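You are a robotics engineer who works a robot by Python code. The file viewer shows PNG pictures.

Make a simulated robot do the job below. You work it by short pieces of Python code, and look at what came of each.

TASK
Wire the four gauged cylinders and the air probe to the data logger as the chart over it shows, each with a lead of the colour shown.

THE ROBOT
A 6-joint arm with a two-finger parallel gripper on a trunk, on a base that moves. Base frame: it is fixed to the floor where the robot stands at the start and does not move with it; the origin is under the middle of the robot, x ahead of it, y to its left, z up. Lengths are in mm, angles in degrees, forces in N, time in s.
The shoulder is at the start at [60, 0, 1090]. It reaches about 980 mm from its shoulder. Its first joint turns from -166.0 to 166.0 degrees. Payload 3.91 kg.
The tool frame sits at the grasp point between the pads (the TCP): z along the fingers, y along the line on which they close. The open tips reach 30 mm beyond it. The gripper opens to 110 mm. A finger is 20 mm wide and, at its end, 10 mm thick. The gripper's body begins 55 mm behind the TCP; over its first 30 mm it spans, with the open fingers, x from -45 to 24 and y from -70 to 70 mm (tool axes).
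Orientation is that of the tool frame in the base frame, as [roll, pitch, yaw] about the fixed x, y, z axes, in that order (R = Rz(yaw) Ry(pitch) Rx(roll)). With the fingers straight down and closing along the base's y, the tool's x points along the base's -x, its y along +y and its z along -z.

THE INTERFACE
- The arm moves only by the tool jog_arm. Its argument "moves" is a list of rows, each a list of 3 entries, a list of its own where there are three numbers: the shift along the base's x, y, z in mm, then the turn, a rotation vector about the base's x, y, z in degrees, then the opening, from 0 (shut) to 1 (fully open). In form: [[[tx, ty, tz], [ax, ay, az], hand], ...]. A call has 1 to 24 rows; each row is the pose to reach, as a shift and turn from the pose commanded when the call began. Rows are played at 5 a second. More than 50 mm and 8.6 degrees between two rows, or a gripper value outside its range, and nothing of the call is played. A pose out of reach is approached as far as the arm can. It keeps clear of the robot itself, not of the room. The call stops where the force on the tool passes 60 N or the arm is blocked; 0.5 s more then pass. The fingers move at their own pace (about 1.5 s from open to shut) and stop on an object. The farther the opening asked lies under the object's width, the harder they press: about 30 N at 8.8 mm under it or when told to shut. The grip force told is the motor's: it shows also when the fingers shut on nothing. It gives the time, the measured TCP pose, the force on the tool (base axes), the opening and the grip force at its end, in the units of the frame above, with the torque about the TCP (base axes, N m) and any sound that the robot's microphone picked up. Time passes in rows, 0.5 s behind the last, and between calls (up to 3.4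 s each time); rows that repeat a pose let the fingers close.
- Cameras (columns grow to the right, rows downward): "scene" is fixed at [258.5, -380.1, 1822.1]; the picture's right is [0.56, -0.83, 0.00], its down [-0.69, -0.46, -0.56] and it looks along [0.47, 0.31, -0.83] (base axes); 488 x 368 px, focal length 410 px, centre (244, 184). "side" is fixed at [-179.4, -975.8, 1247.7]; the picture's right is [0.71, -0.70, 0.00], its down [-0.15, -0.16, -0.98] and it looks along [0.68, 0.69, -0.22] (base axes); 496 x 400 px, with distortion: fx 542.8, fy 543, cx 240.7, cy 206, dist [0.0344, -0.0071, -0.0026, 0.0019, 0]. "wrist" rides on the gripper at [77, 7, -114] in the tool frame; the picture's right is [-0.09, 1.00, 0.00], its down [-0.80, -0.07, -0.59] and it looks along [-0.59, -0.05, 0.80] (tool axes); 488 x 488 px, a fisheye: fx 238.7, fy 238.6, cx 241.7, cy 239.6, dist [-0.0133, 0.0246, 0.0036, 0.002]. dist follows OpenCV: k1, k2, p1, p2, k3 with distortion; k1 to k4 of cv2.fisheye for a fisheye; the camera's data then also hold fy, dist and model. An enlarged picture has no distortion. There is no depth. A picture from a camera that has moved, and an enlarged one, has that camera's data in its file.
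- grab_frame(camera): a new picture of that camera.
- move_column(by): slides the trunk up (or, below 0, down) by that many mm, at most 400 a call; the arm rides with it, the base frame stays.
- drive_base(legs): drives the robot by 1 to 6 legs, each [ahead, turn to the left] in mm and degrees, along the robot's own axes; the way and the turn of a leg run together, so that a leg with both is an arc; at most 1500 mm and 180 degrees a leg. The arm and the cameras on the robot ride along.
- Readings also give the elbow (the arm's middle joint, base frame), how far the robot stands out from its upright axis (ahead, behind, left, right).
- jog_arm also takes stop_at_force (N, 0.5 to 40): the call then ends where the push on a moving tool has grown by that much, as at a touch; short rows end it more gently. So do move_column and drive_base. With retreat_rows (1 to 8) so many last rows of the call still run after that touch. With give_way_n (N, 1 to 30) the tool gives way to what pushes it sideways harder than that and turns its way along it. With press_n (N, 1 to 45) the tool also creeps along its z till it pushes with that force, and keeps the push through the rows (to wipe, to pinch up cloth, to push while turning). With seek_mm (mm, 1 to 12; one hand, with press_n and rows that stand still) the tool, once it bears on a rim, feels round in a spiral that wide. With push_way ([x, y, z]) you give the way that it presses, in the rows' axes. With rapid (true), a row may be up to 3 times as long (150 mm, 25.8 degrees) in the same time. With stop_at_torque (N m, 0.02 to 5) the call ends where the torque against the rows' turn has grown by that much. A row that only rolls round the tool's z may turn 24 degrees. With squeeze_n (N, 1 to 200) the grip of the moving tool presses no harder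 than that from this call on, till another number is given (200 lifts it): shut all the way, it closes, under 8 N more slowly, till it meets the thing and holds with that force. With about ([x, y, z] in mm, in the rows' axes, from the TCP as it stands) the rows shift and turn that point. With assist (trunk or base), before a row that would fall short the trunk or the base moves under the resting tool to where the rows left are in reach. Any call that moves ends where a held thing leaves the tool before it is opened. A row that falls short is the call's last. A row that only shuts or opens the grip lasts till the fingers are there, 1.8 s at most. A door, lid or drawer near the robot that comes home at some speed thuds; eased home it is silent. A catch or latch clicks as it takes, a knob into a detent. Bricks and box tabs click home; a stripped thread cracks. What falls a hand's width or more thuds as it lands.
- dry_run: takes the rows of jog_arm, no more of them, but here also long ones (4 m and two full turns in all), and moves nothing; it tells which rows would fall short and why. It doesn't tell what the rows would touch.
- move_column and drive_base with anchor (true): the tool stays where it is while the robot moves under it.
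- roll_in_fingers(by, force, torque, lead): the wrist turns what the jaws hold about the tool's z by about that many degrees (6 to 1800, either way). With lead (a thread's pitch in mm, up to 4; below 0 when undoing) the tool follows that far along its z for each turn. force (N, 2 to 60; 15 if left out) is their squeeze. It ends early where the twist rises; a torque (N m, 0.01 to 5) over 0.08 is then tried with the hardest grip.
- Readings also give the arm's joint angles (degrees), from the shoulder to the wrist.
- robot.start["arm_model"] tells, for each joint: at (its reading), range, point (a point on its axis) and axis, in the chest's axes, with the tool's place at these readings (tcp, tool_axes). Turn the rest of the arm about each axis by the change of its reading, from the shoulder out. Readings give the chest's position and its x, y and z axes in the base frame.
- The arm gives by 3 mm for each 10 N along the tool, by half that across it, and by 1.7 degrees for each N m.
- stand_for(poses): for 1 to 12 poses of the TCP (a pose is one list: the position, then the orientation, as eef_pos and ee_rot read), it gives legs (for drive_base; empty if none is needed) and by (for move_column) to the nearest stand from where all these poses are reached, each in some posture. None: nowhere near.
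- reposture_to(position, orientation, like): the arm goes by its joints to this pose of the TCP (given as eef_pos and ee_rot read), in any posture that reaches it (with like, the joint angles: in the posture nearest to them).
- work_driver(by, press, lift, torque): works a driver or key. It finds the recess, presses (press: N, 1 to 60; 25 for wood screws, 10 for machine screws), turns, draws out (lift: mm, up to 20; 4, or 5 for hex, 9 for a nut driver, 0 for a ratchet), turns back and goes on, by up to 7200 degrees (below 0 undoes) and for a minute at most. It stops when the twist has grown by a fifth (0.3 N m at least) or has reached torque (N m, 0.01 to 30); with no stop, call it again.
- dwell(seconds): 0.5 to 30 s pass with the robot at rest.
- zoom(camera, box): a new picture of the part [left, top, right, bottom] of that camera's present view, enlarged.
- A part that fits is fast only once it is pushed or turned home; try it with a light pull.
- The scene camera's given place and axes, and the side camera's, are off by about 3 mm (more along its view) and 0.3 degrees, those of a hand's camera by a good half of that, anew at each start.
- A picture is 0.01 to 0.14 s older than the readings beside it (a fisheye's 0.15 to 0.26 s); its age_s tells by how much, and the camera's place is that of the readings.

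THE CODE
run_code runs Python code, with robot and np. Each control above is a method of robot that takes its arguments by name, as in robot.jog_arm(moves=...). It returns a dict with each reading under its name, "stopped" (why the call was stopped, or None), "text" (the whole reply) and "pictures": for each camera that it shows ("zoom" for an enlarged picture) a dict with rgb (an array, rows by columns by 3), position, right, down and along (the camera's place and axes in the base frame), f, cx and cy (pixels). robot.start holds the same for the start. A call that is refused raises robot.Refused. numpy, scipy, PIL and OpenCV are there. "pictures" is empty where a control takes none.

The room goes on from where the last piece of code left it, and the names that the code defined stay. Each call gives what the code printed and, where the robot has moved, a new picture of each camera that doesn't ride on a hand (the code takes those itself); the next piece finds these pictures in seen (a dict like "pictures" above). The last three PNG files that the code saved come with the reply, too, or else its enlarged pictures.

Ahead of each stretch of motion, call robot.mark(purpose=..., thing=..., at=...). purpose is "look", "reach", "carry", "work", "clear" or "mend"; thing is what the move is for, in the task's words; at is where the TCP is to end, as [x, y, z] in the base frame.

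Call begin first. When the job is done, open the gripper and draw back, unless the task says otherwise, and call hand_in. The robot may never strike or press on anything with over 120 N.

Request:
begin()

```text
The code runs in /workdir/runs/start0.
time_s: 0.0
eef_pos: [350.9, -328.4, 1144.1]
ee_rot: [-179.9, 0.0, 180.0]
contact_force: [-0.9, -0.6, 0.6]
wrist_torque: [0.02, -0.02, -0.04]
width: 110.0
grasp_force: 0.1
joint angles: [48.2, 7.8, 0.0, 108.9, 0.0, 63.3, -48.2]
elbow: [120.6, -68.3, 1482.4]
trunk travel left (down, up): [-515.0, 95.0]
robot x, y, heading: [-0.7, -0.9, 0.3]
stands out: [409.0, 260.0, 263.0, 397.0]
chest position: [0.3, -0.6, 1091.6]
chest axes: [[1.0, 0.0, 0.0], [0.0, 1.0, 0.0], [0.0, 0.0, 1.0]]
at 0 s; pictures: scene, side
```

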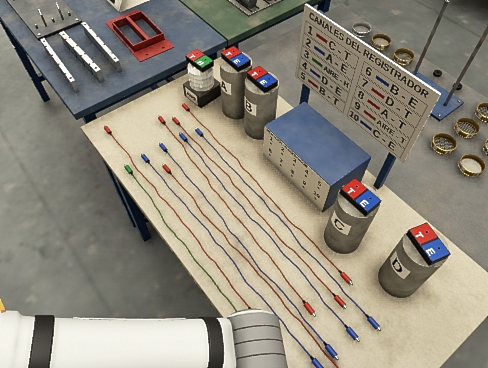

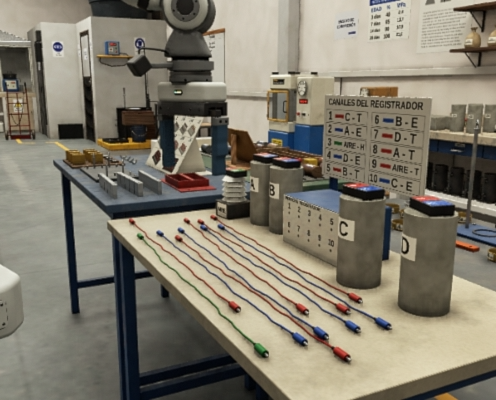

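```python
import numpy as np, json
from PIL import Image
print(robot.start.keys())
for k,v in robot.start.items():
    if k not in('pictures',): print(k, v)
for c,p in robot.start['pictures'].items():
    print(c,{k:v for k,v in p.items() if k!='rgb'})
def sv(p,name):
    Image.fromarray(np.asarray(p['rgb']).astype(np.uint8)).save(name)
z=robot.zoom(camera='side',box=[315,90,440,200]); sv(z['pictures']['zoom'],'a.png')
print({k:v for k,v in z['pictures']['zoom'].items() if k!='rgb'}, z['pictures']['zoom']['rgb'].shape)
z=robot.zoom(camera='side',box=[270,180,350,270]); sv(z['pictures']['zoom'],'b.png')
z=robot.zoom(camera='scene',box=[170,35,290,145]); sv(z['pictures']['zoom'],'c.png')
```

```text
dict_keys(['stopped', 'text', 'time_s', 'eef_pos', 'ee_rot', 'contact_force', 'wrist_torque', 'width', 'grasp_force', 'joint angles', 'elbow', 'trunk travel left (down, up)', 'robot x, y, heading', 'stands out', 'chest position', 'chest axes', 'pictures', 'arm_model'])
stopped None
text time_s: 0.0
eef_pos: [350.9, -328.4, 1144.1]
ee_rot: [-179.9, 0.0, 180.0]
contact_force: [-0.9, -0.6, 0.6]
wrist_torque: [0.02, -0.02, -0.04]
width: 110.0
grasp_force: 0.1
joint angles: [48.2, 7.8, 0.0, 108.9, 0.0, 63.3, -48.2]
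elbow: [120.6, -68.3, 1482.4]
trunk travel left (down, up): [-515.0, 95.0]
robot x, y, heading: [-0.7, -0.9, 0.3]
stands out: [409.0, 260.0, 263.0, 397.0]
chest position: [0.3, -0.6, 1091.6]
chest axes: [[1.0, 0.0, 0.0], [0.0, 1.0, 0.0], [0.0, 0.0, 1.0]]
time_s 0.0
eef_pos [350.9, -328.4, 1144.1]
ee_rot [-179.9, 0.0, 180.0]
contact_force [-0.9, -0.6, 0.6]
wrist_torque [0.02, -0.02, -0.04]
width 110.0
grasp_force 0.1
joint angles [48.2, 7.8, 0.0, 108.9, 0.0, 63.3, -48.2]
elbow [120.6, -68.3, 1482.4]
trunk travel left (down, up) [-515.0, 95.0]
robot x, y, heading [-0.7, -0.9, 0.3]
stands out [409.0, 260.0, 263.0, 397.0]
chest position [0.3, -0.6, 1091.6]
chest axes [[1.0, 0.0, 0.0], [0.0, 1.0, 0.0], [0.0, 0.0, 1.0]]
arm_model {'at': [48.19, 7.78, 0.0, 108.92, -0.01, 63.31, -48.17], 'range': [[-164.0, 164.0], [-84.0, 118.0], [0.0, 0.0], [2.0, 147.0], [-164.0, 164.0], [-115.0, 115.0], [-172.0, 172.0]], 'point': [[60.0, 0.0, -159.8], [59.9, 0.0, 0.2], [70.8, -12.1, 119.1], [121.0, -68.2, 391.4], [202.8, -159.7, 372.0], [352.7, -327.3, 258.9], [352.7, -327.3, 188.9]], 'axis': [[0.0, 0.0, -1.0], [0.7453, 0.6667, 0.0], [0.0, 0.0, 0.0], [0.7453, 0.6667, 0.0], [0.5957, -0.6659, -0.4492], [0.7452, 0.6668, -0.0001], [-0.0001, -0.0001, -1.0]], 'slides': [False, False, False, False, False, False, False], 'tcp': [352.7, -327.3, 53.9], 'tool_axes': [[-1.0, 0.0001, 0.0001], [0.0001, 1.0, -0.0001], [-0.0001, -0.0001, -1.0]]}
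scene {'position': array([ 258.5, -380.1, 1822.1]), 'right': array([ 0.5567, -0.8307,  0.    ]), 'down': array([-0.6866, -0.4602, -0.5629]), 'along': array([ 0.4676,  0.3134, -0.8266]), 'f': 409.5, 'cx': 244.0, 'cy': 184.0, 'age_s': 0.043}
wrist {'position': array([ 276.6, -320.8, 1256.7]), 'right': array([ 9.040e-02,  9.959e-01, -1.000e-04]), 'down': array([ 0.8011, -0.0727,  0.5941]), 'along': array([ 0.5916, -0.0537, -0.8044]), 'f': 238.7, 'cx': 241.7, 'cy': 239.6, 'fy': 238.6, 'dist': array([-0.0133,  0.0246,  0.0036,  0.002 ]), 'model': 'fisheye', 'age_s': 0.213}
side {'position': array([-179.4, -975.8, 1247.7]), 'right': array([ 0.7124, -0.7018,  0.    ]), 'down': array([-0.1547, -0.157 , -0.9754]), 'along': array([ 0.6845,  0.6949, -0.2204]), 'f': 542.8, 'cx': 240.7, 'cy': 206.0, 'fy': 543.0, 'dist': array([ 0.0344, -0.0071, -0.0026,  0.0019,  0.    ]), 'model': 'radial', 'age_s': 0.034}
{'position': array([-179.4, -975.8, 1247.7]), 'right': array([ 0.7124, -0.7018,  0.    ]), 'down': array([-0.1547, -0.157 , -0.9754]), 'along': array([ 0.6845,  0.6949, -0.2204]), 'f': 1952.4, 'cx': -241.3, 'cy': 415.0, 'age_s': 0.034} (394, 496, 3)
at 0 s; pictures: a.png, b.png, c.png
```

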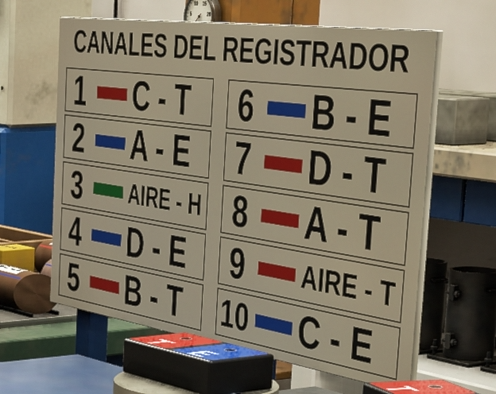

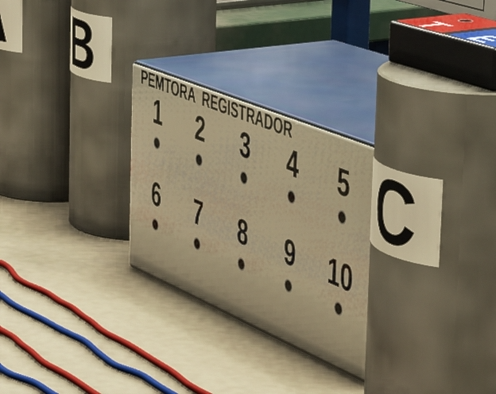

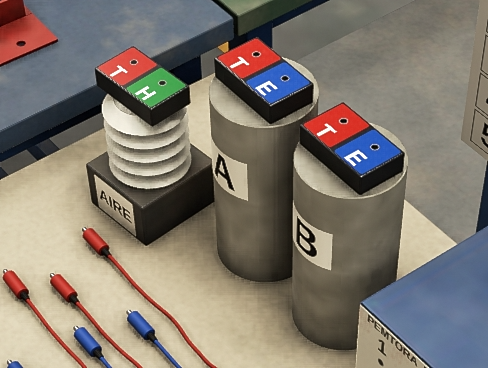

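```python
z=robot.grab_frame(camera='wrist'); sv(z['pictures']['wrist'],'a.png')
z=robot.zoom(camera='scene',box=[95,95,215,185]); sv(z['pictures']['zoom'],'b.png')
z=robot.zoom(camera='scene',box=[270,260,410,368]); sv(z['pictures']['zoom'],'c.png')
```

```text
at 0 s; pictures: a.png, b.png, c.png
```

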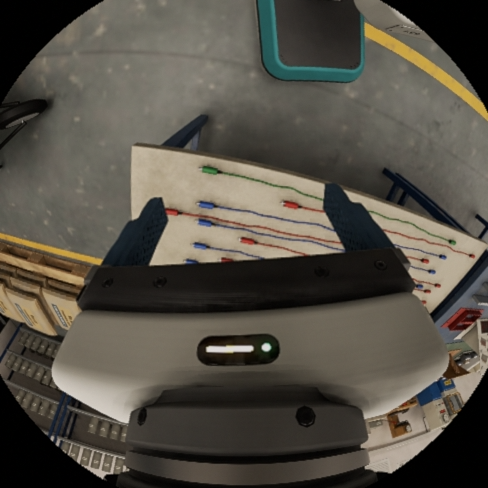

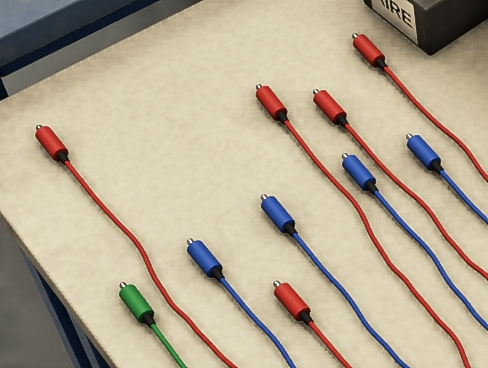

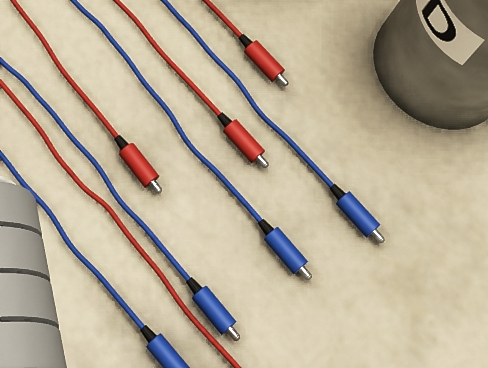

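```python
z=robot.zoom(camera='side',box=[240,285,400,385]); sv(z['pictures']['zoom'],'a.png')
z=robot.zoom(camera='side',box=[115,195,245,275]); sv(z['pictures']['zoom'],'b.png')
z=robot.zoom(camera='scene',box=[315,170,465,305]); sv(z['pictures']['zoom'],'c.png')
```

```text
at 0 s; pictures: a.png, b.png, c.png
```

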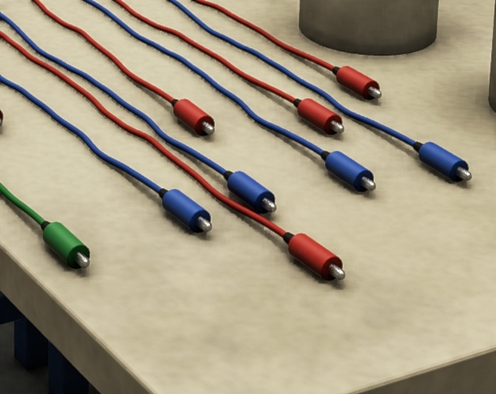

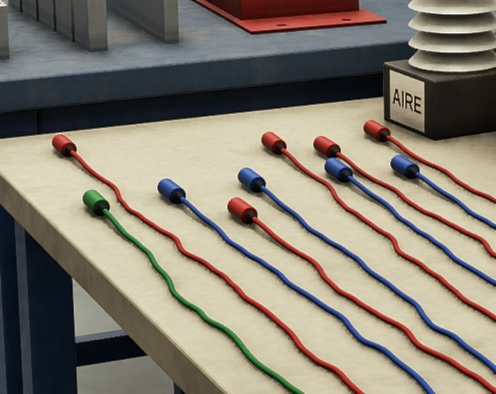

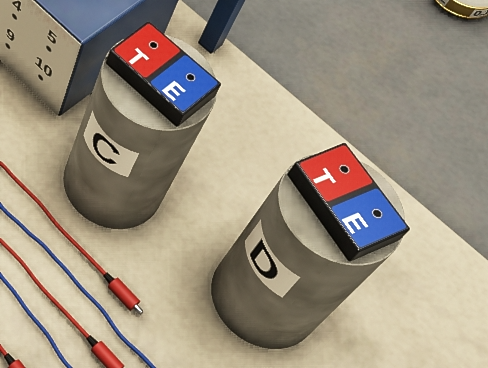

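```python
import cv2, pickle
def camd(p):
    return {k:(np.array(v,float) if isinstance(v,(list,np.ndarray)) else v) for k,v in p.items() if k!='rgb'}
def Rcam(c):
    R=np.array([c['right'],c['down'],c['along']],float)
    u,s,vt=np.linalg.svd(R); return u@vt
def ray(c,u,v):
    x=(u-c['cx'])/c['f']; y=(v-c['cy'])/c.get('fy',c['f'])
    m=c.get('model')
    if m=='fisheye':
        td=np.hypot(x,y); k=c['dist']; t=td
        for _ in range(20):
            t=td/(1+k[0]*t**2+k[1]*t**4+k[2]*t**6+k[3]*t**8)
        d=np.array([x/td*np.sin(t),y/td*np.sin(t),np.cos(t)]) if td>1e-9 else np.array([0,0,1.])
    elif m=='radial':
        K=np.array([[c['f'],0,c['cx']],[0,c['fy'],c['cy']],[0,0,1]])
        q=cv2.undistortPoints(np.array([[[u,v]]],float),K,np.array(c['dist']))[0,0]
        d=np.array([q[0],q[1],1.])
    else: d=np.array([x,y,1.])
    d=Rcam(c).T@d
    return np.array(c['position'],float), d/np.linalg.norm(d)
def proj(c,P):
    P=np.atleast_2d(np.array(P,float)); q=(P-c['position'])@Rcam(c).T
    m=c.get('model')
    if m=='fisheye':
        r=np.hypot(q[:,0],q[:,1]); t=np.arctan2(r,q[:,2]); k=c['dist']
        td=t*(1+k[0]*t**2+k[1]*t**4+k[2]*t**6+k[3]*t**8)
        x=q[:,0]/r*td; y=q[:,1]/r*td
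    else:
        x=q[:,0]/q[:,2]; y=q[:,1]/q[:,2]
        if m=='radial':
            k1,k2,p1,p2,k3=c['dist']; r2=x*x+y*y; f=1+k1*r2+k2*r2**2+k3*r2**3
            x,y=x*f+2*p1*x*y+p2*(r2+2*x*x), y*f+p1*(r2+2*y*y)+2*p2*x*y
    return np.c_[x*c['f']+c['cx'], y*c.get('fy',c['f'])+c['cy']]
def tri(rays):
    A=np.zeros((3,3));b=np.zeros(3)
    for o,d in rays:
        M=np.eye(3)-np.outer(d,d);A+=M;b+=M@o
    P=np.linalg.solve(A,b)
    return P,[np.linalg.norm((np.eye(3)-np.outer(d,d))@(P-o)) for o,d in rays]
def hitz(r,z):
    o,d=r; return o+d*(z-o[2])/d[2]
def mosaic(cam,box,S=5):
    base=camd(robot.start['pictures'][cam]); H0,W0=robot.start['pictures'][cam]['rgb'].shape[:2]
    l,t,r,b=box
    out=np.zeros((int((b-t)*S),int((r-l)*S),3),np.float32); w=np.zeros(out.shape[:2],np.float32)
    c=dict(position=base['position'],right=base['right'],down=base['down'],along=base['along'],f=base['f']*S,cx=(base['cx']-l)*S,cy=(base['cy']-t)*S)
    tw,th=int(W0/S),int(H0/S)
    xs=np.linspace(l,r-tw,max(1,int(np.ceil((r-l-tw)/(tw-8)))+1)); ys=np.linspace(t,b-th,max(1,int(np.ceil((b-t-th)/(th-8)))+1))
    for x in xs:
        for y in ys:
            x=int(x);y=int(y)
            p=robot.zoom(camera=cam,box=[x,y,x+tw,y+th])['pictures']['zoom']
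            zc=camd(p)
            Kz=np.array([[zc['f'],0,zc['cx']],[0,zc['f'],zc['cy']],[0,0,1]]);K=np.array([[c['f'],0,c['cx']],[0,c['f'],c['cy']],[0,0,1]])
            Hm=K@Rcam(c)@Rcam(zc).T@np.linalg.inv(Kz)
            im=np.asarray(p['rgb']).astype(np.float32); h,ww=im.shape[:2]
            yy,xx=np.mgrid[0:h,0:ww]; m=np.minimum(np.minimum(xx,ww-1-xx),np.minimum(yy,h-1-yy)).astype(np.float32)
            m=np.clip(m-1,0,20)
            mw=cv2.warpPerspective(m,Hm,out.shape[1::-1])
            out+=cv2.warpPerspective(im,Hm,out.shape[1::-1],flags=cv2.INTER_CUBIC,borderMode=cv2.BORDER_REPLICATE)*mw[...,None]; w+=mw
    out=np.clip(out/np.maximum(w,1e-6)[...,None],0,255).astype(np.uint8)
    c['rgb']=out
    return c
import time
t0=time.time()
M1=mosaic('scene',[70,30,470,368],5); M2=mosaic('side',[100,140,480,390],5)
sv(M1,'m1.png'); sv(M2,'m2.png'); print(time.time()-t0, M1['rgb'].shape, M2['rgb'].shape)
```

```text
61.76110100746155 (1690, 2000, 3) (1250, 1900, 3)
at 0 s; pictures: m1.png, m2.png
```

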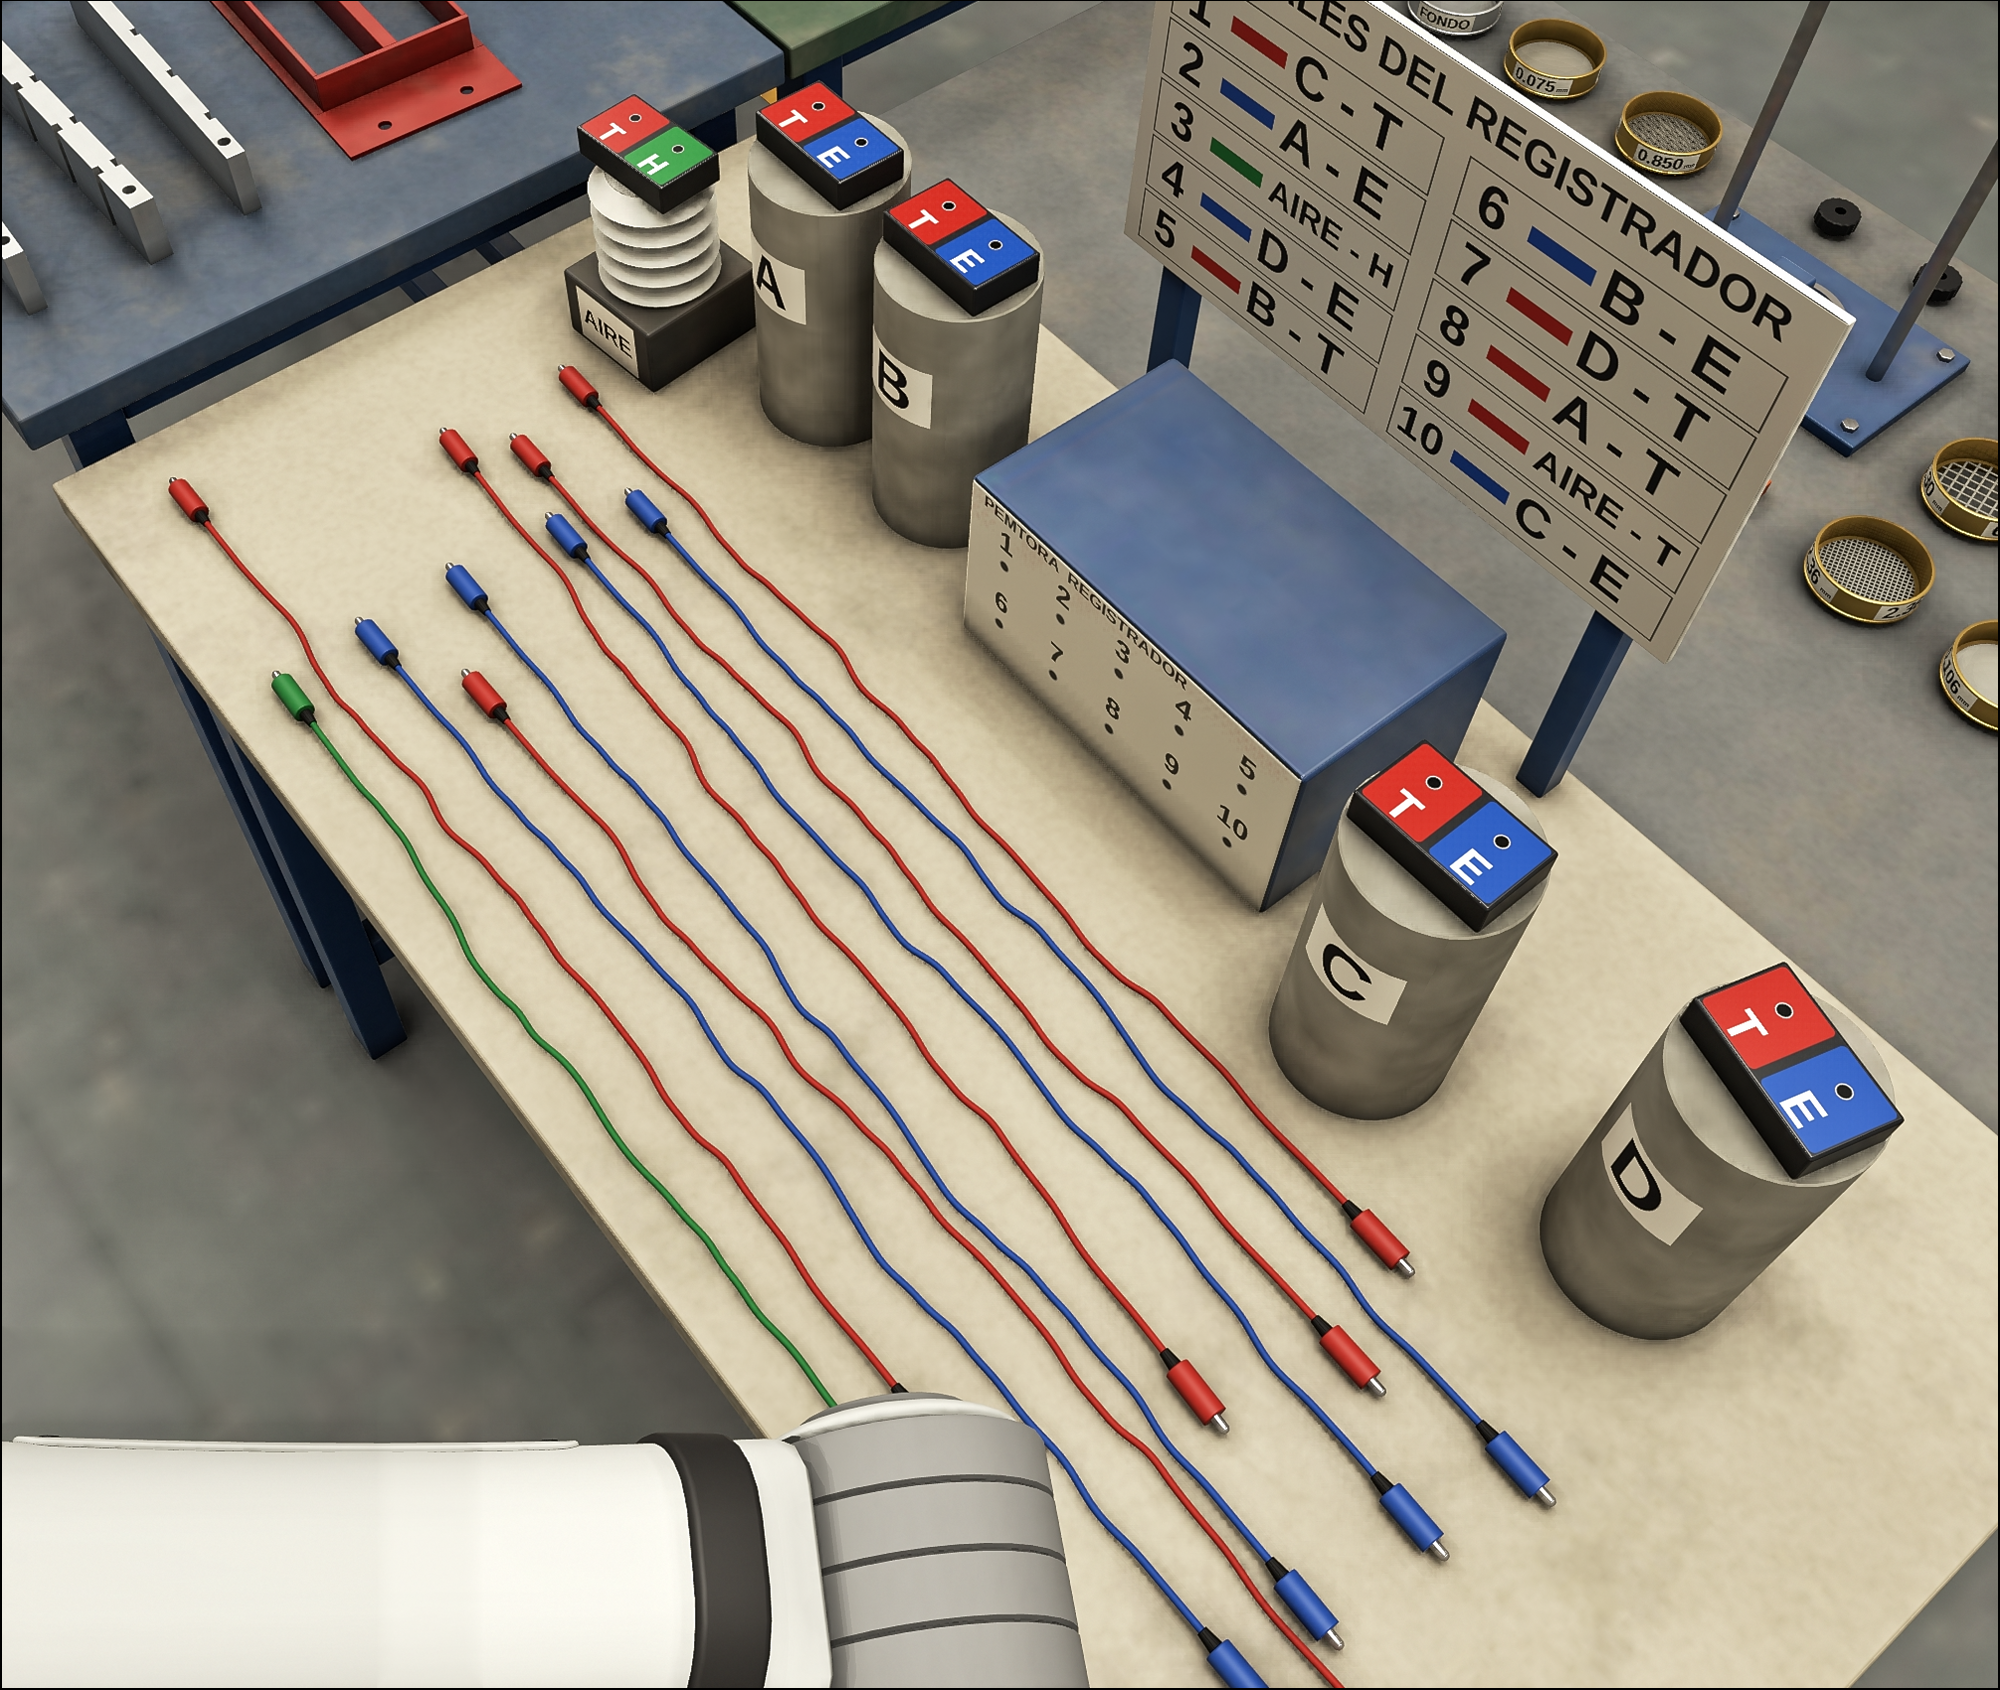

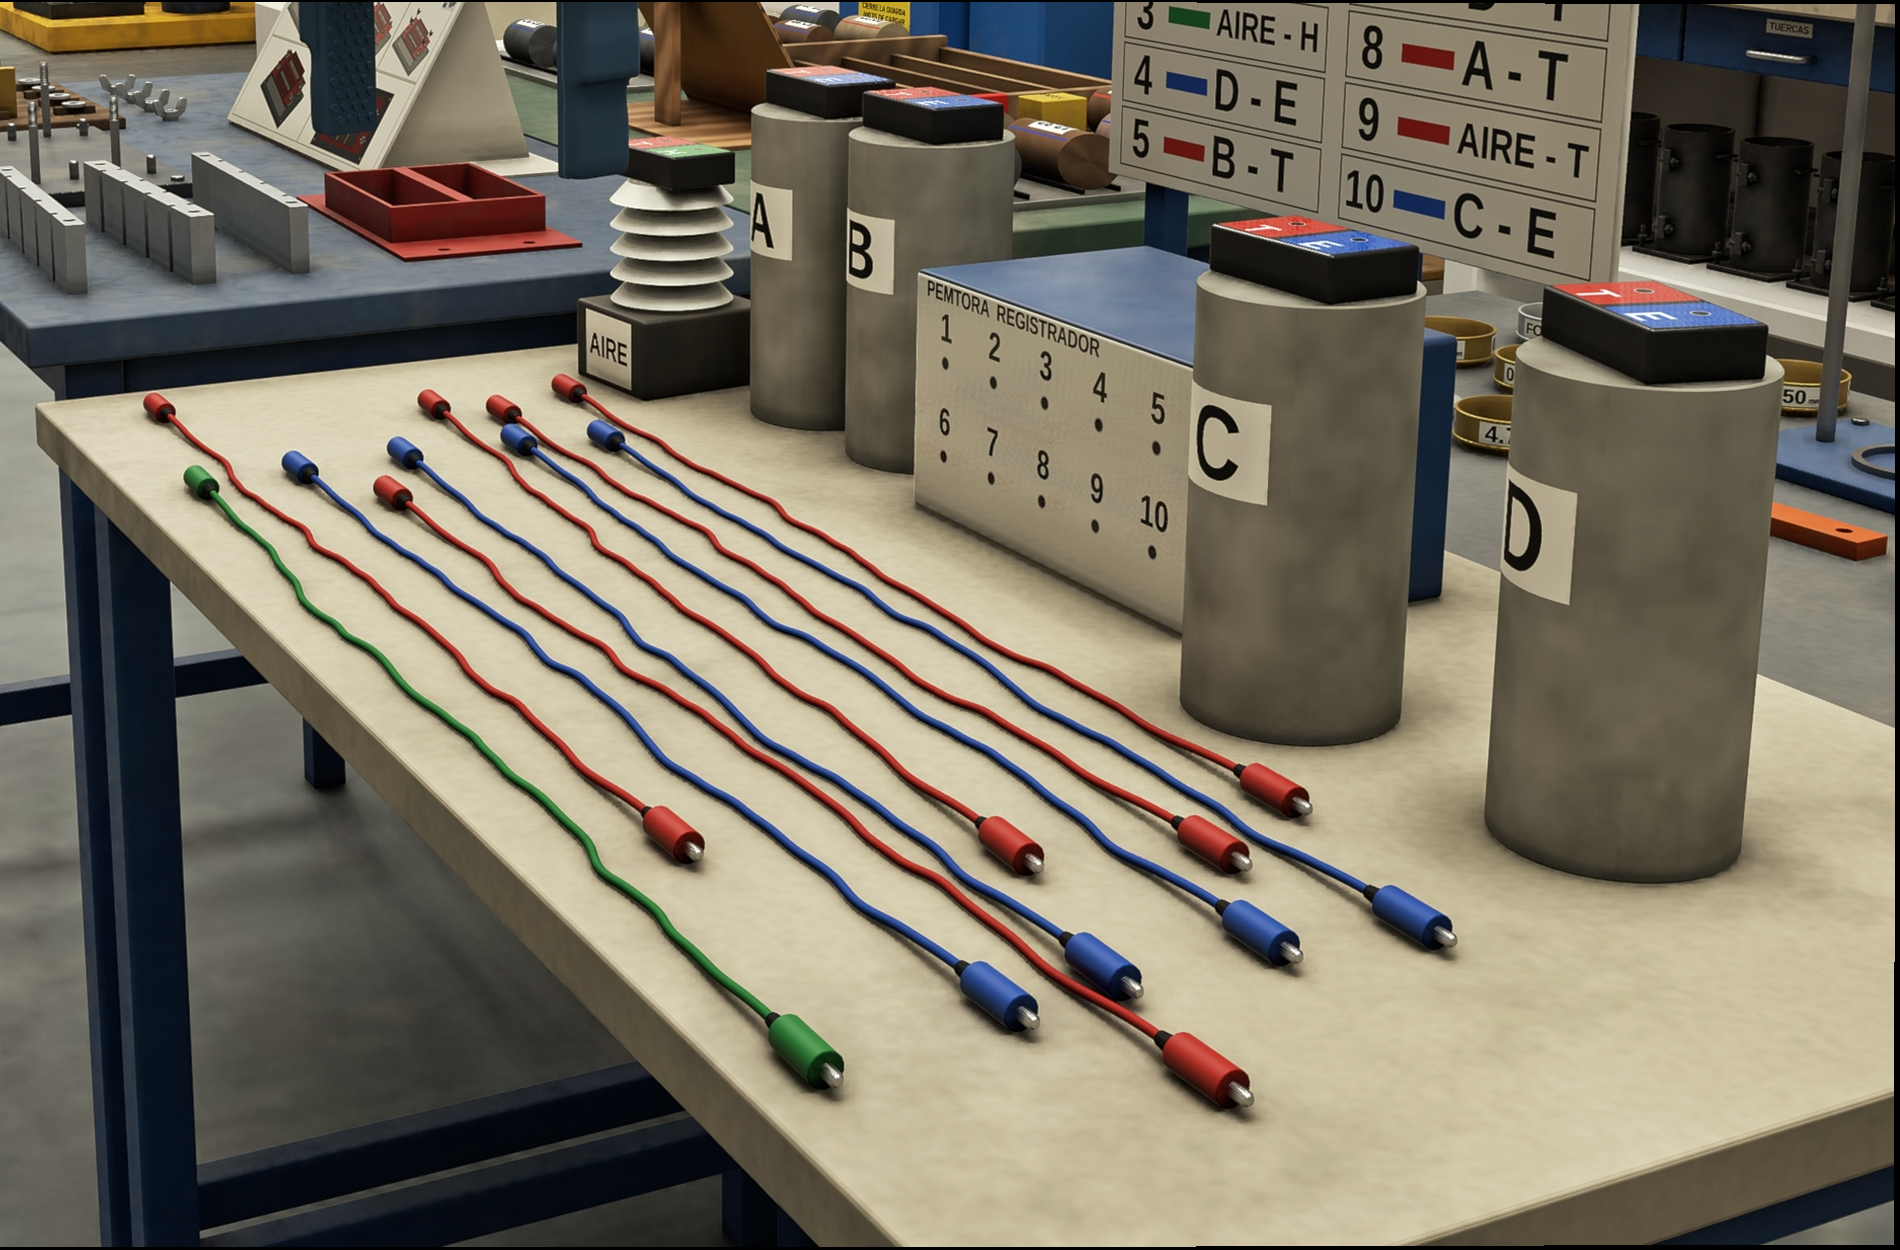

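```python
def darkc(M,u,v,r=10):
    g=M['rgb'][int(v)-r:int(v)+r+1,int(u)-r:int(u)+r+1].astype(float).max(2)
    lo=g.min(); hi=np.median(np.r_[g[0],g[-1],g[:,0],g[:,-1]])
    w=np.clip((hi-g)/(hi-lo)-0.3,0,0.5)
    yy,xx=np.mgrid[-r:r+1,-r:r+1]
    return int(u)+(w*xx).sum()/w.sum(), int(v)+(w*yy).sum()/w.sum()
s1={1:(1004,566),2:(1060,619),3:(1118,673),4:(1179,731),5:(1242,790),6:(999,623),7:(1053,675),8:(1109,728),9:(1167,784),10:(1227,842)}
s2={1:(945,363),2:(993,382),3:(1044,403),4:(1098,425),5:(1156,448),6:(943,456),7:(991,478),8:(1041,501),9:(1095,526),10:(1152,552)}
np.set_printoptions(precision=1,suppress=True,linewidth=150)
S={}
obs={}
for k in s1:
    a=darkc(M1,*s1[k]);b=darkc(M2,*s2[k]); obs[k]=(a,b)
    P,e=tri([ray(M1,*a),ray(M2,*b)]);S[k]=P;print(k,P,np.round(e,1))
t1={'AIRE-T':(635,118),'AIRE-H':(678,149),'A-T':(818,106),'A-E':(861,142),'B-T':(948,206),'B-E':(995,244),'C-T':(1434,782),'C-E':(1502,841),'D-T':(1784,1010),'D-E':(1844,1091)}
t2={'AIRE-T':(673,141),'AIRE-H':(697,149),'A-T':(830,70),'A-E':(860,77),'B-T':(933,91),'B-E':(962,100),'C-T':(1297,223),'C-E':(1360,240),'D-T':(1645,291),'D-E':(1700,314)}
for k in t1:
    P,e=tri([ray(M1,*t1[k]),ray(M2,*t2[k])]);S[k]=P;print(k,P,np.round(e,1))
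for n,a,b in [('table corner',(54,485),(37,405)),('logger tl',(975,480),(918,270)),('logger bl',(964,627),(915,503)),('logger back l',(1175,359),(1150,246)),('logger back r',(1506,633),(1456,337)),('AIRE base',(655,390),(645,399)),('chart bl',(1125,233),(1110,173)),('chart br',(1665,662),(1617,288))]:
    P,e=tri([ray(M1,*a),ray(M2,*b)]);print(n,P,np.round(e,1))
print('tips')
for a,b in [((1411,1273),(1308,808)),((1552,1503),(1452,940)),((1382,1393),(1247,864)),((1445,1557),(1298,956)),((1225,1430),(1039,865)),((1340,1646),(1138,991))]:
    P,e=tri([ray(M1,*a),ray(M2,*b)]);print(P,np.round(e,1))
```

```text
1 [951.4 -15.2 894. ] [3.8 3.8]
2 [935.8 -62.8 893.9] [3.7 3.7]
3 [ 920.1 -110.5  893.9] [3.7 3.7]
4 [ 904.6 -158.   893.7] [3.6 3.6]
5 [ 889.  -205.6  893.6] [3.6 3.6]
6 [951.2 -15.1 840.1] [4. 4.]
7 [935.7 -62.6 839.9] [3.9 3.9]
8 [ 920.5 -110.1  839.7] [3.7 3.7]
9 [ 904.5 -157.8  839.7] [3.7 3.7]
10 [ 889.6 -205.4  839.6] [3.3 3.3]
AIRE-T [1089.2  351.7  964.3] [7.1 7.1]
AIRE-H [1077.   311.5  964.9] [4. 4.]
A-T [1101.6  216.2 1023.9] [5.8 5.8]
A-E [1087.2  175.9 1024.5] [5. 5.]
B-T [1069.7  101.8 1024. ] [6.2 6.2]
B-E [1055.1   63.3 1024.2] [3.8 3.8]
C-T [ 854.3 -303.6 1024.1] [3.1 3.1]
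C-E [ 842.3 -343.7 1023.3] [3.2 3.2]
D-T [ 830.  -482.4 1023. ] [3.1 3.1]
D-E [ 806.6 -516.9 1022.7] [2.7 2.7]
table corner [727.5 582.5 802.3] [4.9 4.9]
logger tl [961.   13.8 941.6] [3.5 3.5]
logger bl [961.7  14.7 804.1] [4.3 4.3]
logger back l [1112.3  -34.7  941.1] [4.5 4.5]
logger back r [1029.1 -286.5  940.2] [3.8 3.8]
AIRE base [1018.4  302.1  804.4] [4.6 4.6]
chart bl [1160.5   31.7  971.5] [4. 4.]
chart br [1027.4 -368.9  977. ] [6.3 6.3]
tips
[ 729.5 -402.8  808.8] [3.5 3.5]
[ 662.3 -508.9  808.4] [3.2 3.2]
[ 664.9 -417.4  808.8] [3.2 3.2]
[ 610.7 -476.6  808.5] [3.2 3.2]
[ 605.4 -361.3  809.3] [3.3 3.3]
[ 547.  -452.7  808.6] [2.9 2.9]
at 0 s; pictures: none, as the robot has not moved
```

```python
M3=mosaic('side',[110,0,260,185],5); sv(M3,'m3.png')
W0=robot.grab_frame(camera='wrist')['pictures']['wrist']
z=robot.zoom(camera='wrist',box=[60,120,300,360]); sv(z['pictures']['zoom'],'a.png'); print(camd(z['pictures']['zoom']))
z=robot.zoom(camera='wrist',box=[100,150,220,270]); sv(z['pictures']['zoom'],'b.png'); print(camd(z['pictures']['zoom']))
```

```text
{'position': array([ 276.6, -320.8, 1256.7]), 'right': array([ 0.1,  1. , -0. ]), 'down': array([ 0.8, -0.1,  0.6]), 'along': array([ 0.6, -0.1, -0.8]), 'f': 347.9, 'cx': 380.9, 'cy': 242.9, 'age_s': 0.213}
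{'position': array([ 276.6, -320.8, 1256.7]), 'right': array([ 0.1,  1. , -0. ]), 'down': array([ 0.8, -0.1,  0.6]), 'along': array([ 0.6, -0.1, -0.8]), 'f': 782.6, 'cx': 559.5, 'cy': 363.8, 'age_s': 0.213}
at 0 s; pictures: m3.png, a.png, b.png
```

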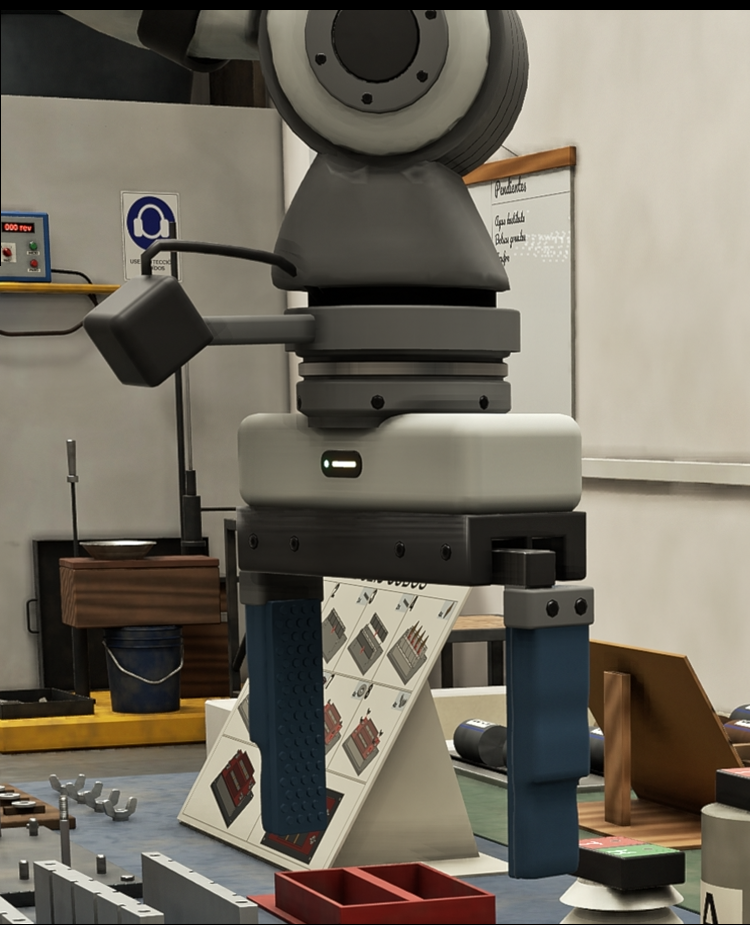

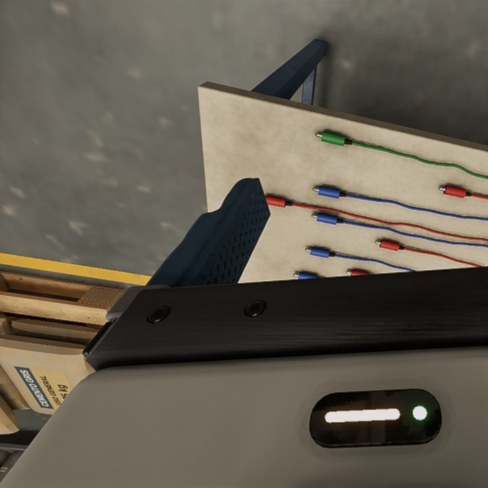

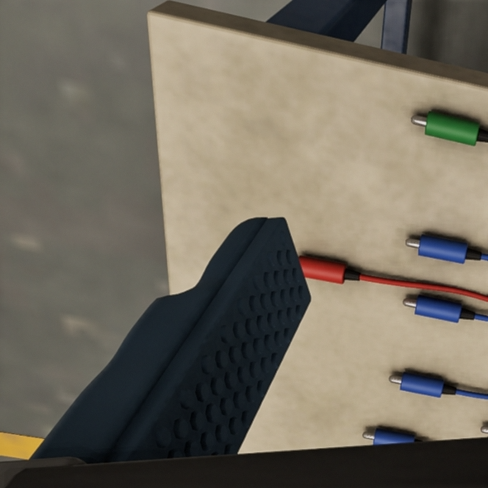

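```python
from scipy.optimize import least_squares
from scipy.spatial.transform import Rotation as Rot
from scipy import ndimage as ndi
def colscore(rgb,col):
    a=rgb.astype(np.float32)+4; r,g,b=a[...,0],a[...,1],a[...,2]
    if col=='r': return (r-np.maximum(g,b))/(r+np.maximum(g,b)) # table ~0.03
    if col=='b': return (b-r)/(b+r)
    if col=='g': return (g-r)/(g+r)
THR={'r':0.25,'b':0.15,'g':0.15}
def blob(M,u,v,col,r=70,op=0,thr=None):
    H,W=M['rgb'].shape[:2]
    x0,y0=max(0,int(u)-r),max(0,int(v)-r); sub=M['rgb'][y0:min(H,int(v)+r),x0:min(W,int(u)+r)]
    m=(colscore(cv2.GaussianBlur(sub,(0,0),0.7),col)>(thr or THR[col])).astype(np.uint8)
    m=ndi.binary_fill_holes(m).astype(np.uint8)
    if op:
        k=cv2.getStructuringElement(cv2.MORPH_ELLIPSE,(op,op)); m2=cv2.morphologyEx(m,cv2.MORPH_OPEN,k)
        lab,n=ndi.label(m2)
    else: lab,n=ndi.label(m)
    if n==0: return None
    d=ndi.distance_transform_edt(lab==0,return_indices=True)[1]
    iy,ix=min(int(v)-y0,lab.shape[0]-1),min(int(u)-x0,lab.shape[1]-1)
    l=lab[d[0][iy,ix],d[1][iy,ix]]; mm=(lab==l)
    if op: mm=ndi.binary_dilation(mm,iterations=2)&(m>0)
    yy,xx=np.nonzero(mm); pts=np.c_[xx+x0,yy+y0].astype(np.float32)
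    return cv2.convexHull(pts)[:,0,:]
ANG=np.linspace(0,2*np.pi,24,endpoint=False); DIRS=np.c_[np.cos(ANG),np.sin(ANG)]
def supp(p): return (p@DIRS.T).max(0)
def cylpts(C,a,R,L,n=36):
    a=np.array(a,float)/np.linalg.norm(a); e1=np.cross(a,[0.01,0.02,1] if abs(a[2])<0.9 else [1,0,0]); e1/=np.linalg.norm(e1); e2=np.cross(a,e1)
    t=np.linspace(0,2*np.pi,n,endpoint=False); ring=R*(np.outer(np.cos(t),e1)+np.outer(np.sin(t),e2))
    return np.r_[C+ring+a*L/2,C+ring-a*L/2]
cols='rbrbrbrbrg'
pl1={'L':[(577,385),(645,510),(530,455),(565,535),(458,450),(467,585),(484,693),(377,641),(188,498),(293,695)],
     'R':[(1379,1238),(1517,1465),(1350,1356),(1411,1517),(1196,1390),(1305,1603),None,None,None,None]}
pl2={'L':[(567,387),(603,434),(502,407),(517,439),(432,403),(402,451),(391,491),(299,466),(158,406),(199,480)],
     'R':[(1272,788),(1410,914),(1210,842),(1258,930),(1008,843),(1100,962),(1203,1065),(997,993),(672,833),(805,1050)]}
hull={}
for s in 'LR':
    for i in range(10):
        hull[(i+1,s)]=[blob(M,*p[s][i],cols[i],op=15) if p[s][i] else None for M,p in ((M1,pl1),(M2,pl2))]
for key,(h1,h2) in hull.items():
    if h1 is None: continue
    P,_=tri([ray(M1,*h1.mean(0)),ray(M2,*h2.mean(0))])
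    def res(x):
        a=[np.cos(x[3]),np.sin(x[3]),0]
        return np.r_[supp(proj(M1,cylpts(x[:3],a,x[4],x[5])))-supp(h1)-.5, supp(proj(M2,cylpts(x[:3]+[0,0,x[6]],a,x[4],x[5])))-supp(h2)-.5]
    r=least_squares(res,np.r_[P,1.25,8,30,0],loss='soft_l1')
    print(key,r.x[:3],'yaw %.1f R %.2f L %.1f dz %.1f rms %.2f'%(np.degrees(r.x[3]),r.x[4],r.x[5],r.x[6],np.sqrt(np.mean(r.fun**2))))
```

```text
(1, 'L') [1119.8  484.8  622.1] yaw 70.6 R 7.64 L 31.1 dz 140.2 rms 0.62
(2, 'L') [988.5 305.8 705.6] yaw 65.4 R 5.52 L 31.4 dz 81.8 rms 1.73
(3, 'L') [1032.6  462.2  631.8] yaw 66.1 R 6.08 L 32.3 dz 136.1 rms 1.82
(4, 'L') [971.1 373.8 651.8] yaw 64.9 R 6.23 L 31.9 dz 123.5 rms 1.57
(5, 'L') [1215.6  763.7  297.1] yaw 67.5 R 8.60 L 40.8 dz 385.0 rms 0.79
(6, 'L') [1034.9  580.3  387.7] yaw 64.6 R 6.10 L 41.4 dz 326.3 rms 2.46
(7, 'L') [1154.5  744.7  -34.2] yaw 69.7 R 8.75 L 54.0 dz 655.3 rms 1.50
(8, 'L') [ 519.6   -3.3 1274.2] yaw 73.0 R 4.07 L 12.5 dz -355.5 rms 0.90
(9, 'L') [ 664.5  329.9 1003.7] yaw 73.2 R 6.24 L 18.0 dz -146.0 rms 1.45
(10, 'L') [602.7 200.5 994.8] yaw 68.9 R 4.86 L 21.3 dz -140.8 rms 1.35
(1, 'R') [ 745.1 -378.   786.4] yaw 68.2 R 6.22 L 30.1 dz 20.3 rms 1.29
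(2, 'R') [ 675.  -486.4  790.6] yaw 68.5 R 6.10 L 29.8 dz 17.3 rms 1.41
(3, 'R') [ 679.3 -393.3  786.9] yaw 69.0 R 6.17 L 30.3 dz 20.1 rms 1.44
(4, 'R') [ 623.2 -454.   789. ] yaw 68.6 R 6.00 L 29.9 dz 19.2 rms 1.63
(5, 'R') [ 621.3 -336.3  781.5] yaw 66.7 R 6.07 L 30.5 dz 25.4 rms 1.80
(6, 'R') [ 559.5 -429.9  784.6] yaw 68.6 R 6.26 L 30.1 dz 22.9 rms 1.58
at 0 s; pictures: none, as the robot has not moved
```

```python
def crop(M,u,v,r=60,s=3,polys=(),pts=()):
    A=np.array([[s,0,-(u-r)*s],[0,s,-(v-r)*s]],float)
    im=cv2.warpAffine(np.asarray(M['rgb']).astype(np.uint8),A,(2*r*s,2*r*s),flags=cv2.INTER_CUBIC)
    for p,c in polys:
        q=((np.array(p)-[u-r,v-r])*s*16).astype(np.int32); cv2.polylines(im,[q],True,c,1,cv2.LINE_AA,4)
    for p,c in pts:
        q=((np.array(p)-[u-r,v-r])*s).round().astype(int); cv2.drawMarker(im,tuple(int(t) for t in q),c,cv2.MARKER_CROSS,9,1)
    return im
def grid(ims,n):
    h,w=ims[0].shape[:2]; ims=list(ims)+[np.zeros_like(ims[0])]*((-len(ims))%n)
    return np.vstack([np.hstack(ims[i:i+n]) for i in range(0,len(ims),n)])
ims=[]
for key in [(1,'R'),(2,'R'),(1,'L'),(2,'L'),(10,'L'),(6,'R')]:
    for M,h in zip((M1,M2),hull[key]):
        ims.append(crop(M,*h.mean(0),polys=[(h,(255,255,0))]))
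Image.fromarray(grid(ims,4)).save('a.png')
```

```text
at 0 s; pictures: a.png
```

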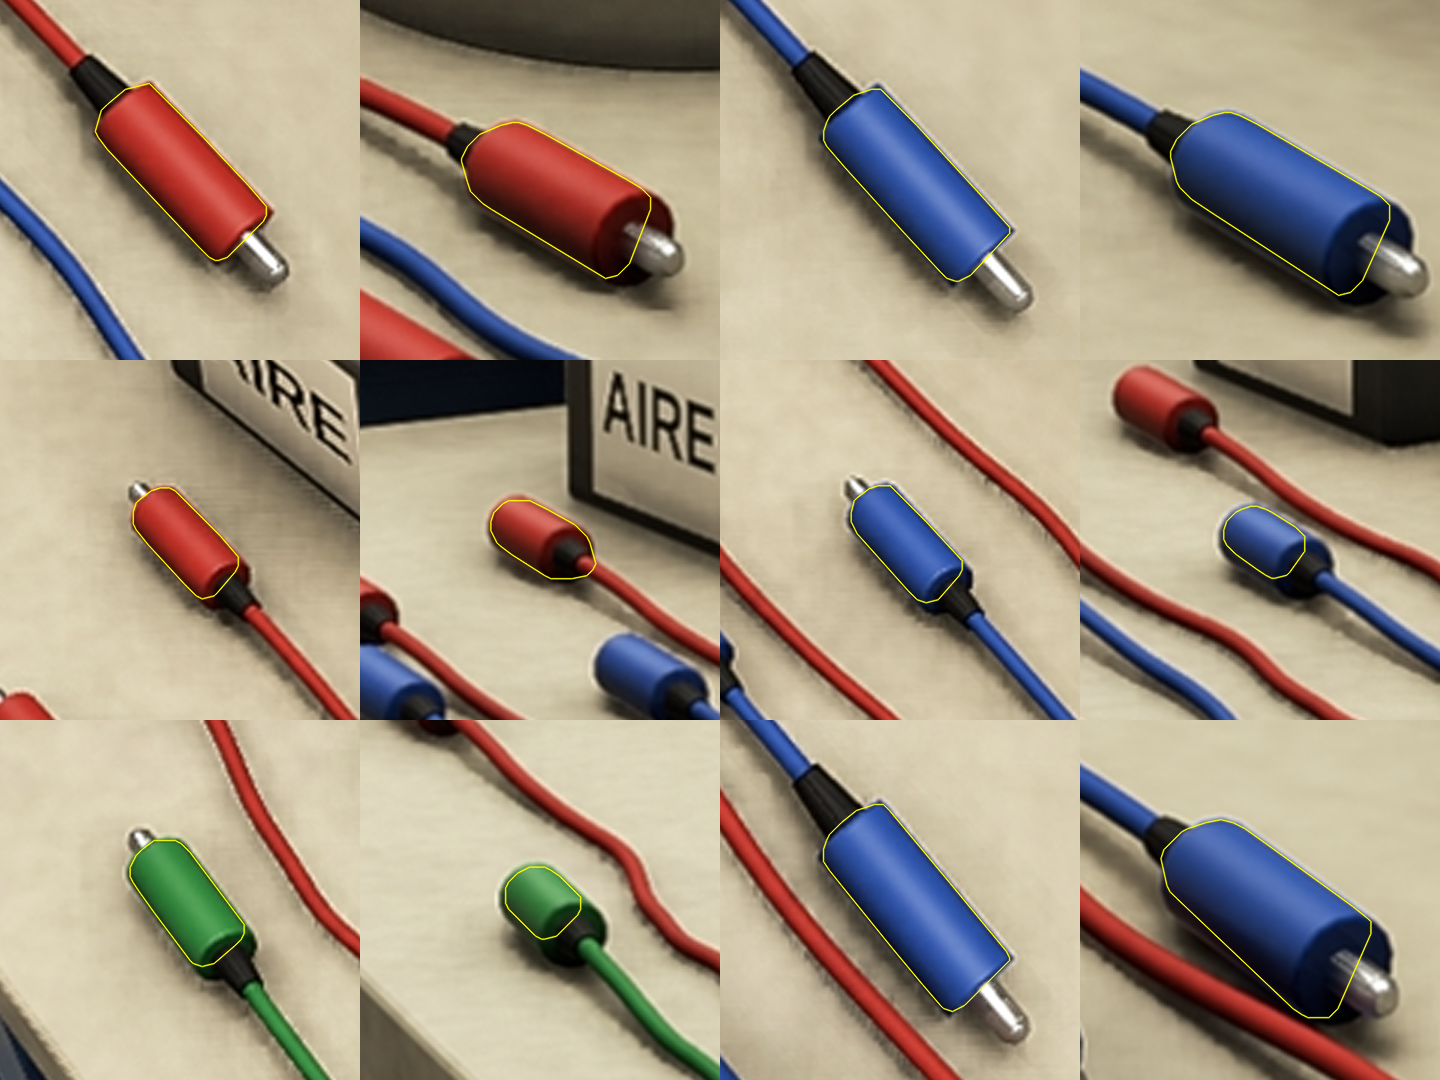

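```python
def sil(M,C,a,R,L):
    p=proj(M,cylpts(C,a,R,L,48)).astype(np.float32)
    return cv2.convexHull(p)[:,0,:].astype(float)
def resample(poly,n):
    q=np.r_[poly,poly[:1]]; s=np.r_[0,np.cumsum(np.linalg.norm(np.diff(q,axis=0),axis=1))]
    t=np.linspace(0,s[-1],n,endpoint=False)
    f=lambda t:np.c_[np.interp(t%s[-1],s,q[:,0]),np.interp(t%s[-1],s,q[:,1])]
    p=f(t); tg=f(t+1)-f(t-1); nr=np.c_[tg[:,1],-tg[:,0]]; nr/=np.linalg.norm(nr,axis=1)[:,None]
    if ((p-p.mean(0))*nr).sum()<0: nr=-nr
    return p,nr
def edgepts(M,C,a,R,L,col,w=6,n=60):
    p,nr=resample(sil(M,C,a,R,L),n)
    t=np.arange(-w,w+.01,.5); X=p[:,None,:]+nr[:,None,:]*t[None,:,None]
    im=np.asarray(M['rgb']).astype(np.uint8)
    prof=cv2.remap(im,X[...,0].astype(np.float32),X[...,1].astype(np.float32),cv2.INTER_CUBIC).astype(np.float32)
    prof=ndi.gaussian_filter1d(prof,1.2,axis=1)
    sc=colscore(prof,col)
    lum=prof[...,1] if col!='g' else prof[...,0]
    out=[]
    for i in range(n):
        if sc[i,:3].mean()-sc[i,-3:].mean()<0.12: continue
        if lum[i,-3:].mean()-lum[i,:3].mean()>35: g=np.gradient(lum[i])
        else: g=-np.gradient(sc[i])
        j=int(np.argmax(g[1:-1]))+1
        den=g[j-1]-2*g[j]+g[j+1]; dj=np.clip(0.5*(g[j-1]-g[j+1])/den,-1,1) if den<0 else 0
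        out.append(np.r_[p[i]+nr[i]*(t[j]+dj*.5),nr[i]])
    return np.array(out).reshape(-1,4)
def eres(M,E,C,a,R,L):
    q=proj(M,cylpts(C,a,R,L,48))
    return (q@E[:,2:].T).max(0)-(E[:,:2]*E[:,2:]).sum(1)
def fit1(M,uv,col,z,yaw,R=7,L=30,free=False,w=6):
    P=hitz(ray(M,*uv),z); x=np.r_[P[:2],yaw,R,L]
    for it in range(4):
        E=edgepts(M,np.r_[x[:2],z],[np.cos(x[2]),np.sin(x[2]),0],x[3],x[4],col,w=w*(1.5 if it==0 else 1))
        f=lambda x:np.r_[eres(M,E,np.r_[x[:2],z],[np.cos(x[2]),np.sin(x[2]),0],x[3],x[4]),(x[3:]-[R,L])*(0.1 if free else 10)]
        r=least_squares(f,x,loss='soft_l1',f_scale=0.5); x=r.x
    return x,E,np.median(np.abs(r.fun))
ED={}; ims=[]
for key,hs in hull.items():
    ED[key]=[]
    for M,h,z in zip((M1,M2),hs,(803,812)):
        if h is None: ED[key].append(None); continue
        x,E,e=fit1(M,h.mean(0),cols[key[0]-1],z,1.23,free=True); ED[key].append(E)
        print(key,np.round(x[:2],1),'yaw %.1f R %.2f L %.2f e %.2f n %d'%(np.degrees(x[2]),x[3],x[4],e,len(E)))
        if len(ims)<12 and key[0] in(1,2,10): ims.append(crop(M,*h.mean(0),polys=[(sil(M,np.r_[x[:2],z],[np.cos(x[2]),np.sin(x[2]),0],x[3],x[4]),(255,255,0))]))
Image.fromarray(grid(ims,4)).save('a.png')
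```

```text
(1, 'L') [989.2 352.1] yaw 70.4 R 6.79 L 30.31 e 0.11 n 54
(1, 'L') [984.4 335.3] yaw 64.0 R 7.42 L 26.66 e 0.47 n 49
(2, 'L') [924.1 244. ] yaw 69.9 R 6.92 L 29.62 e 0.18 n 55
(2, 'L') [922.7 229.4] yaw 66.9 R 9.75 L 18.12 e 0.71 n 56
(3, 'L') [920.4 338.8] yaw 70.8 R 6.86 L 29.82 e 0.11 n 54
(3, 'L') [917.1 323.8] yaw 60.3 R 7.71 L 22.67 e 0.50 n 52
(4, 'L') [878.3 274.4] yaw 70.5 R 6.82 L 29.93 e 0.08 n 55
(4, 'L') [877.  259.6] yaw 62.6 R 9.19 L 23.14 e 0.74 n 59
(5, 'L') [897.1 382. ] yaw 68.6 R 6.82 L 29.70 e 0.05 n 53
(5, 'L') [892.3 361.8] yaw 62.1 R 7.28 L 34.44 e 0.44 n 54
(6, 'L') [808.8 300.4] yaw 70.4 R 6.87 L 29.69 e 0.06 n 55
(6, 'L') [804.9 282.1] yaw 66.6 R 7.54 L 28.86 e 0.53 n 53
(7, 'L') [749.1 235.8] yaw 72.6 R 6.62 L 30.34 e 0.23 n 55
(7, 'L') [741.6 211.1] yaw 63.7 R 7.25 L 50.32 e 0.51 n 42
(8, 'L') [743.1 318.7] yaw 72.1 R 6.88 L 29.73 e 0.06 n 54
(8, 'L') [739.4 298.6] yaw 65.9 R 7.19 L 36.09 e 0.40 n 55
(9, 'L') [763.4 501.3] yaw 72.0 R 6.81 L 30.24 e 0.14 n 53
(9, 'L') [772.3 503.5] yaw 60.5 R 4.44 L 28.38 e 1.23 n 32
(10, 'L') [682.  332.9] yaw 71.3 R 6.82 L 29.79 e 0.10 n 53
(10, 'L') [679.3 313.9] yaw 64.6 R 7.44 L 31.28 e 0.80 n 51
(1, 'R') [ 737.4 -378. ] yaw 71.5 R 6.70 L 29.90 e 0.06 n 60
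(1, 'R') [ 730.9 -388. ] yaw 70.0 R 8.29 L 18.92 e 1.53 n 38
(2, 'R') [ 668.9 -484.4] yaw 63.4 R 7.11 L 29.64 e 0.82 n 59
(2, 'R') [ 670.2 -486.1] yaw 70.5 R 7.00 L 30.00 e 2.31 n 40
(3, 'R') [ 672.6 -392.8] yaw 72.5 R 6.84 L 29.99 e 0.34 n 60
(3, 'R') [ 666.7 -402.2] yaw 63.1 R 6.99 L 30.67 e 0.55 n 54
(4, 'R') [ 618.4 -452.7] yaw 69.5 R 6.23 L 30.25 e 0.29 n 60
(4, 'R') [ 618.4 -454.6] yaw 70.5 R 7.00 L 30.00 e 2.15 n 42
(5, 'R') [ 613.8 -336.9] yaw 68.4 R 6.69 L 29.95 e 0.28 n 60
(5, 'R') [ 608.7 -346.8] yaw 67.9 R 8.22 L 24.83 e 0.31 n 46
(6, 'R') [ 554.3 -428.8] yaw 75.8 R 7.03 L 30.27 e 1.01 n 59
(6, 'R') [ 554.5 -432.5] yaw 70.5 R 7.00 L 30.00 e 2.84 n 46
(7, 'R') [ 515.2 -506.1] yaw 77.1 R 6.08 L 28.74 e 0.42 n 55
(8, 'R') [ 511.  -418.7] yaw 70.5 R 7.00 L 30.00 e 1.76 n 37
(9, 'R') [ 523.9 -244.4] yaw 71.7 R 6.51 L 30.91 e 0.46 n 51
(10, 'R') [ 430.  -405.7] yaw 70.2 R 6.46 L 31.21 e 0.44 n 53
at 0 s; pictures: a.png
```

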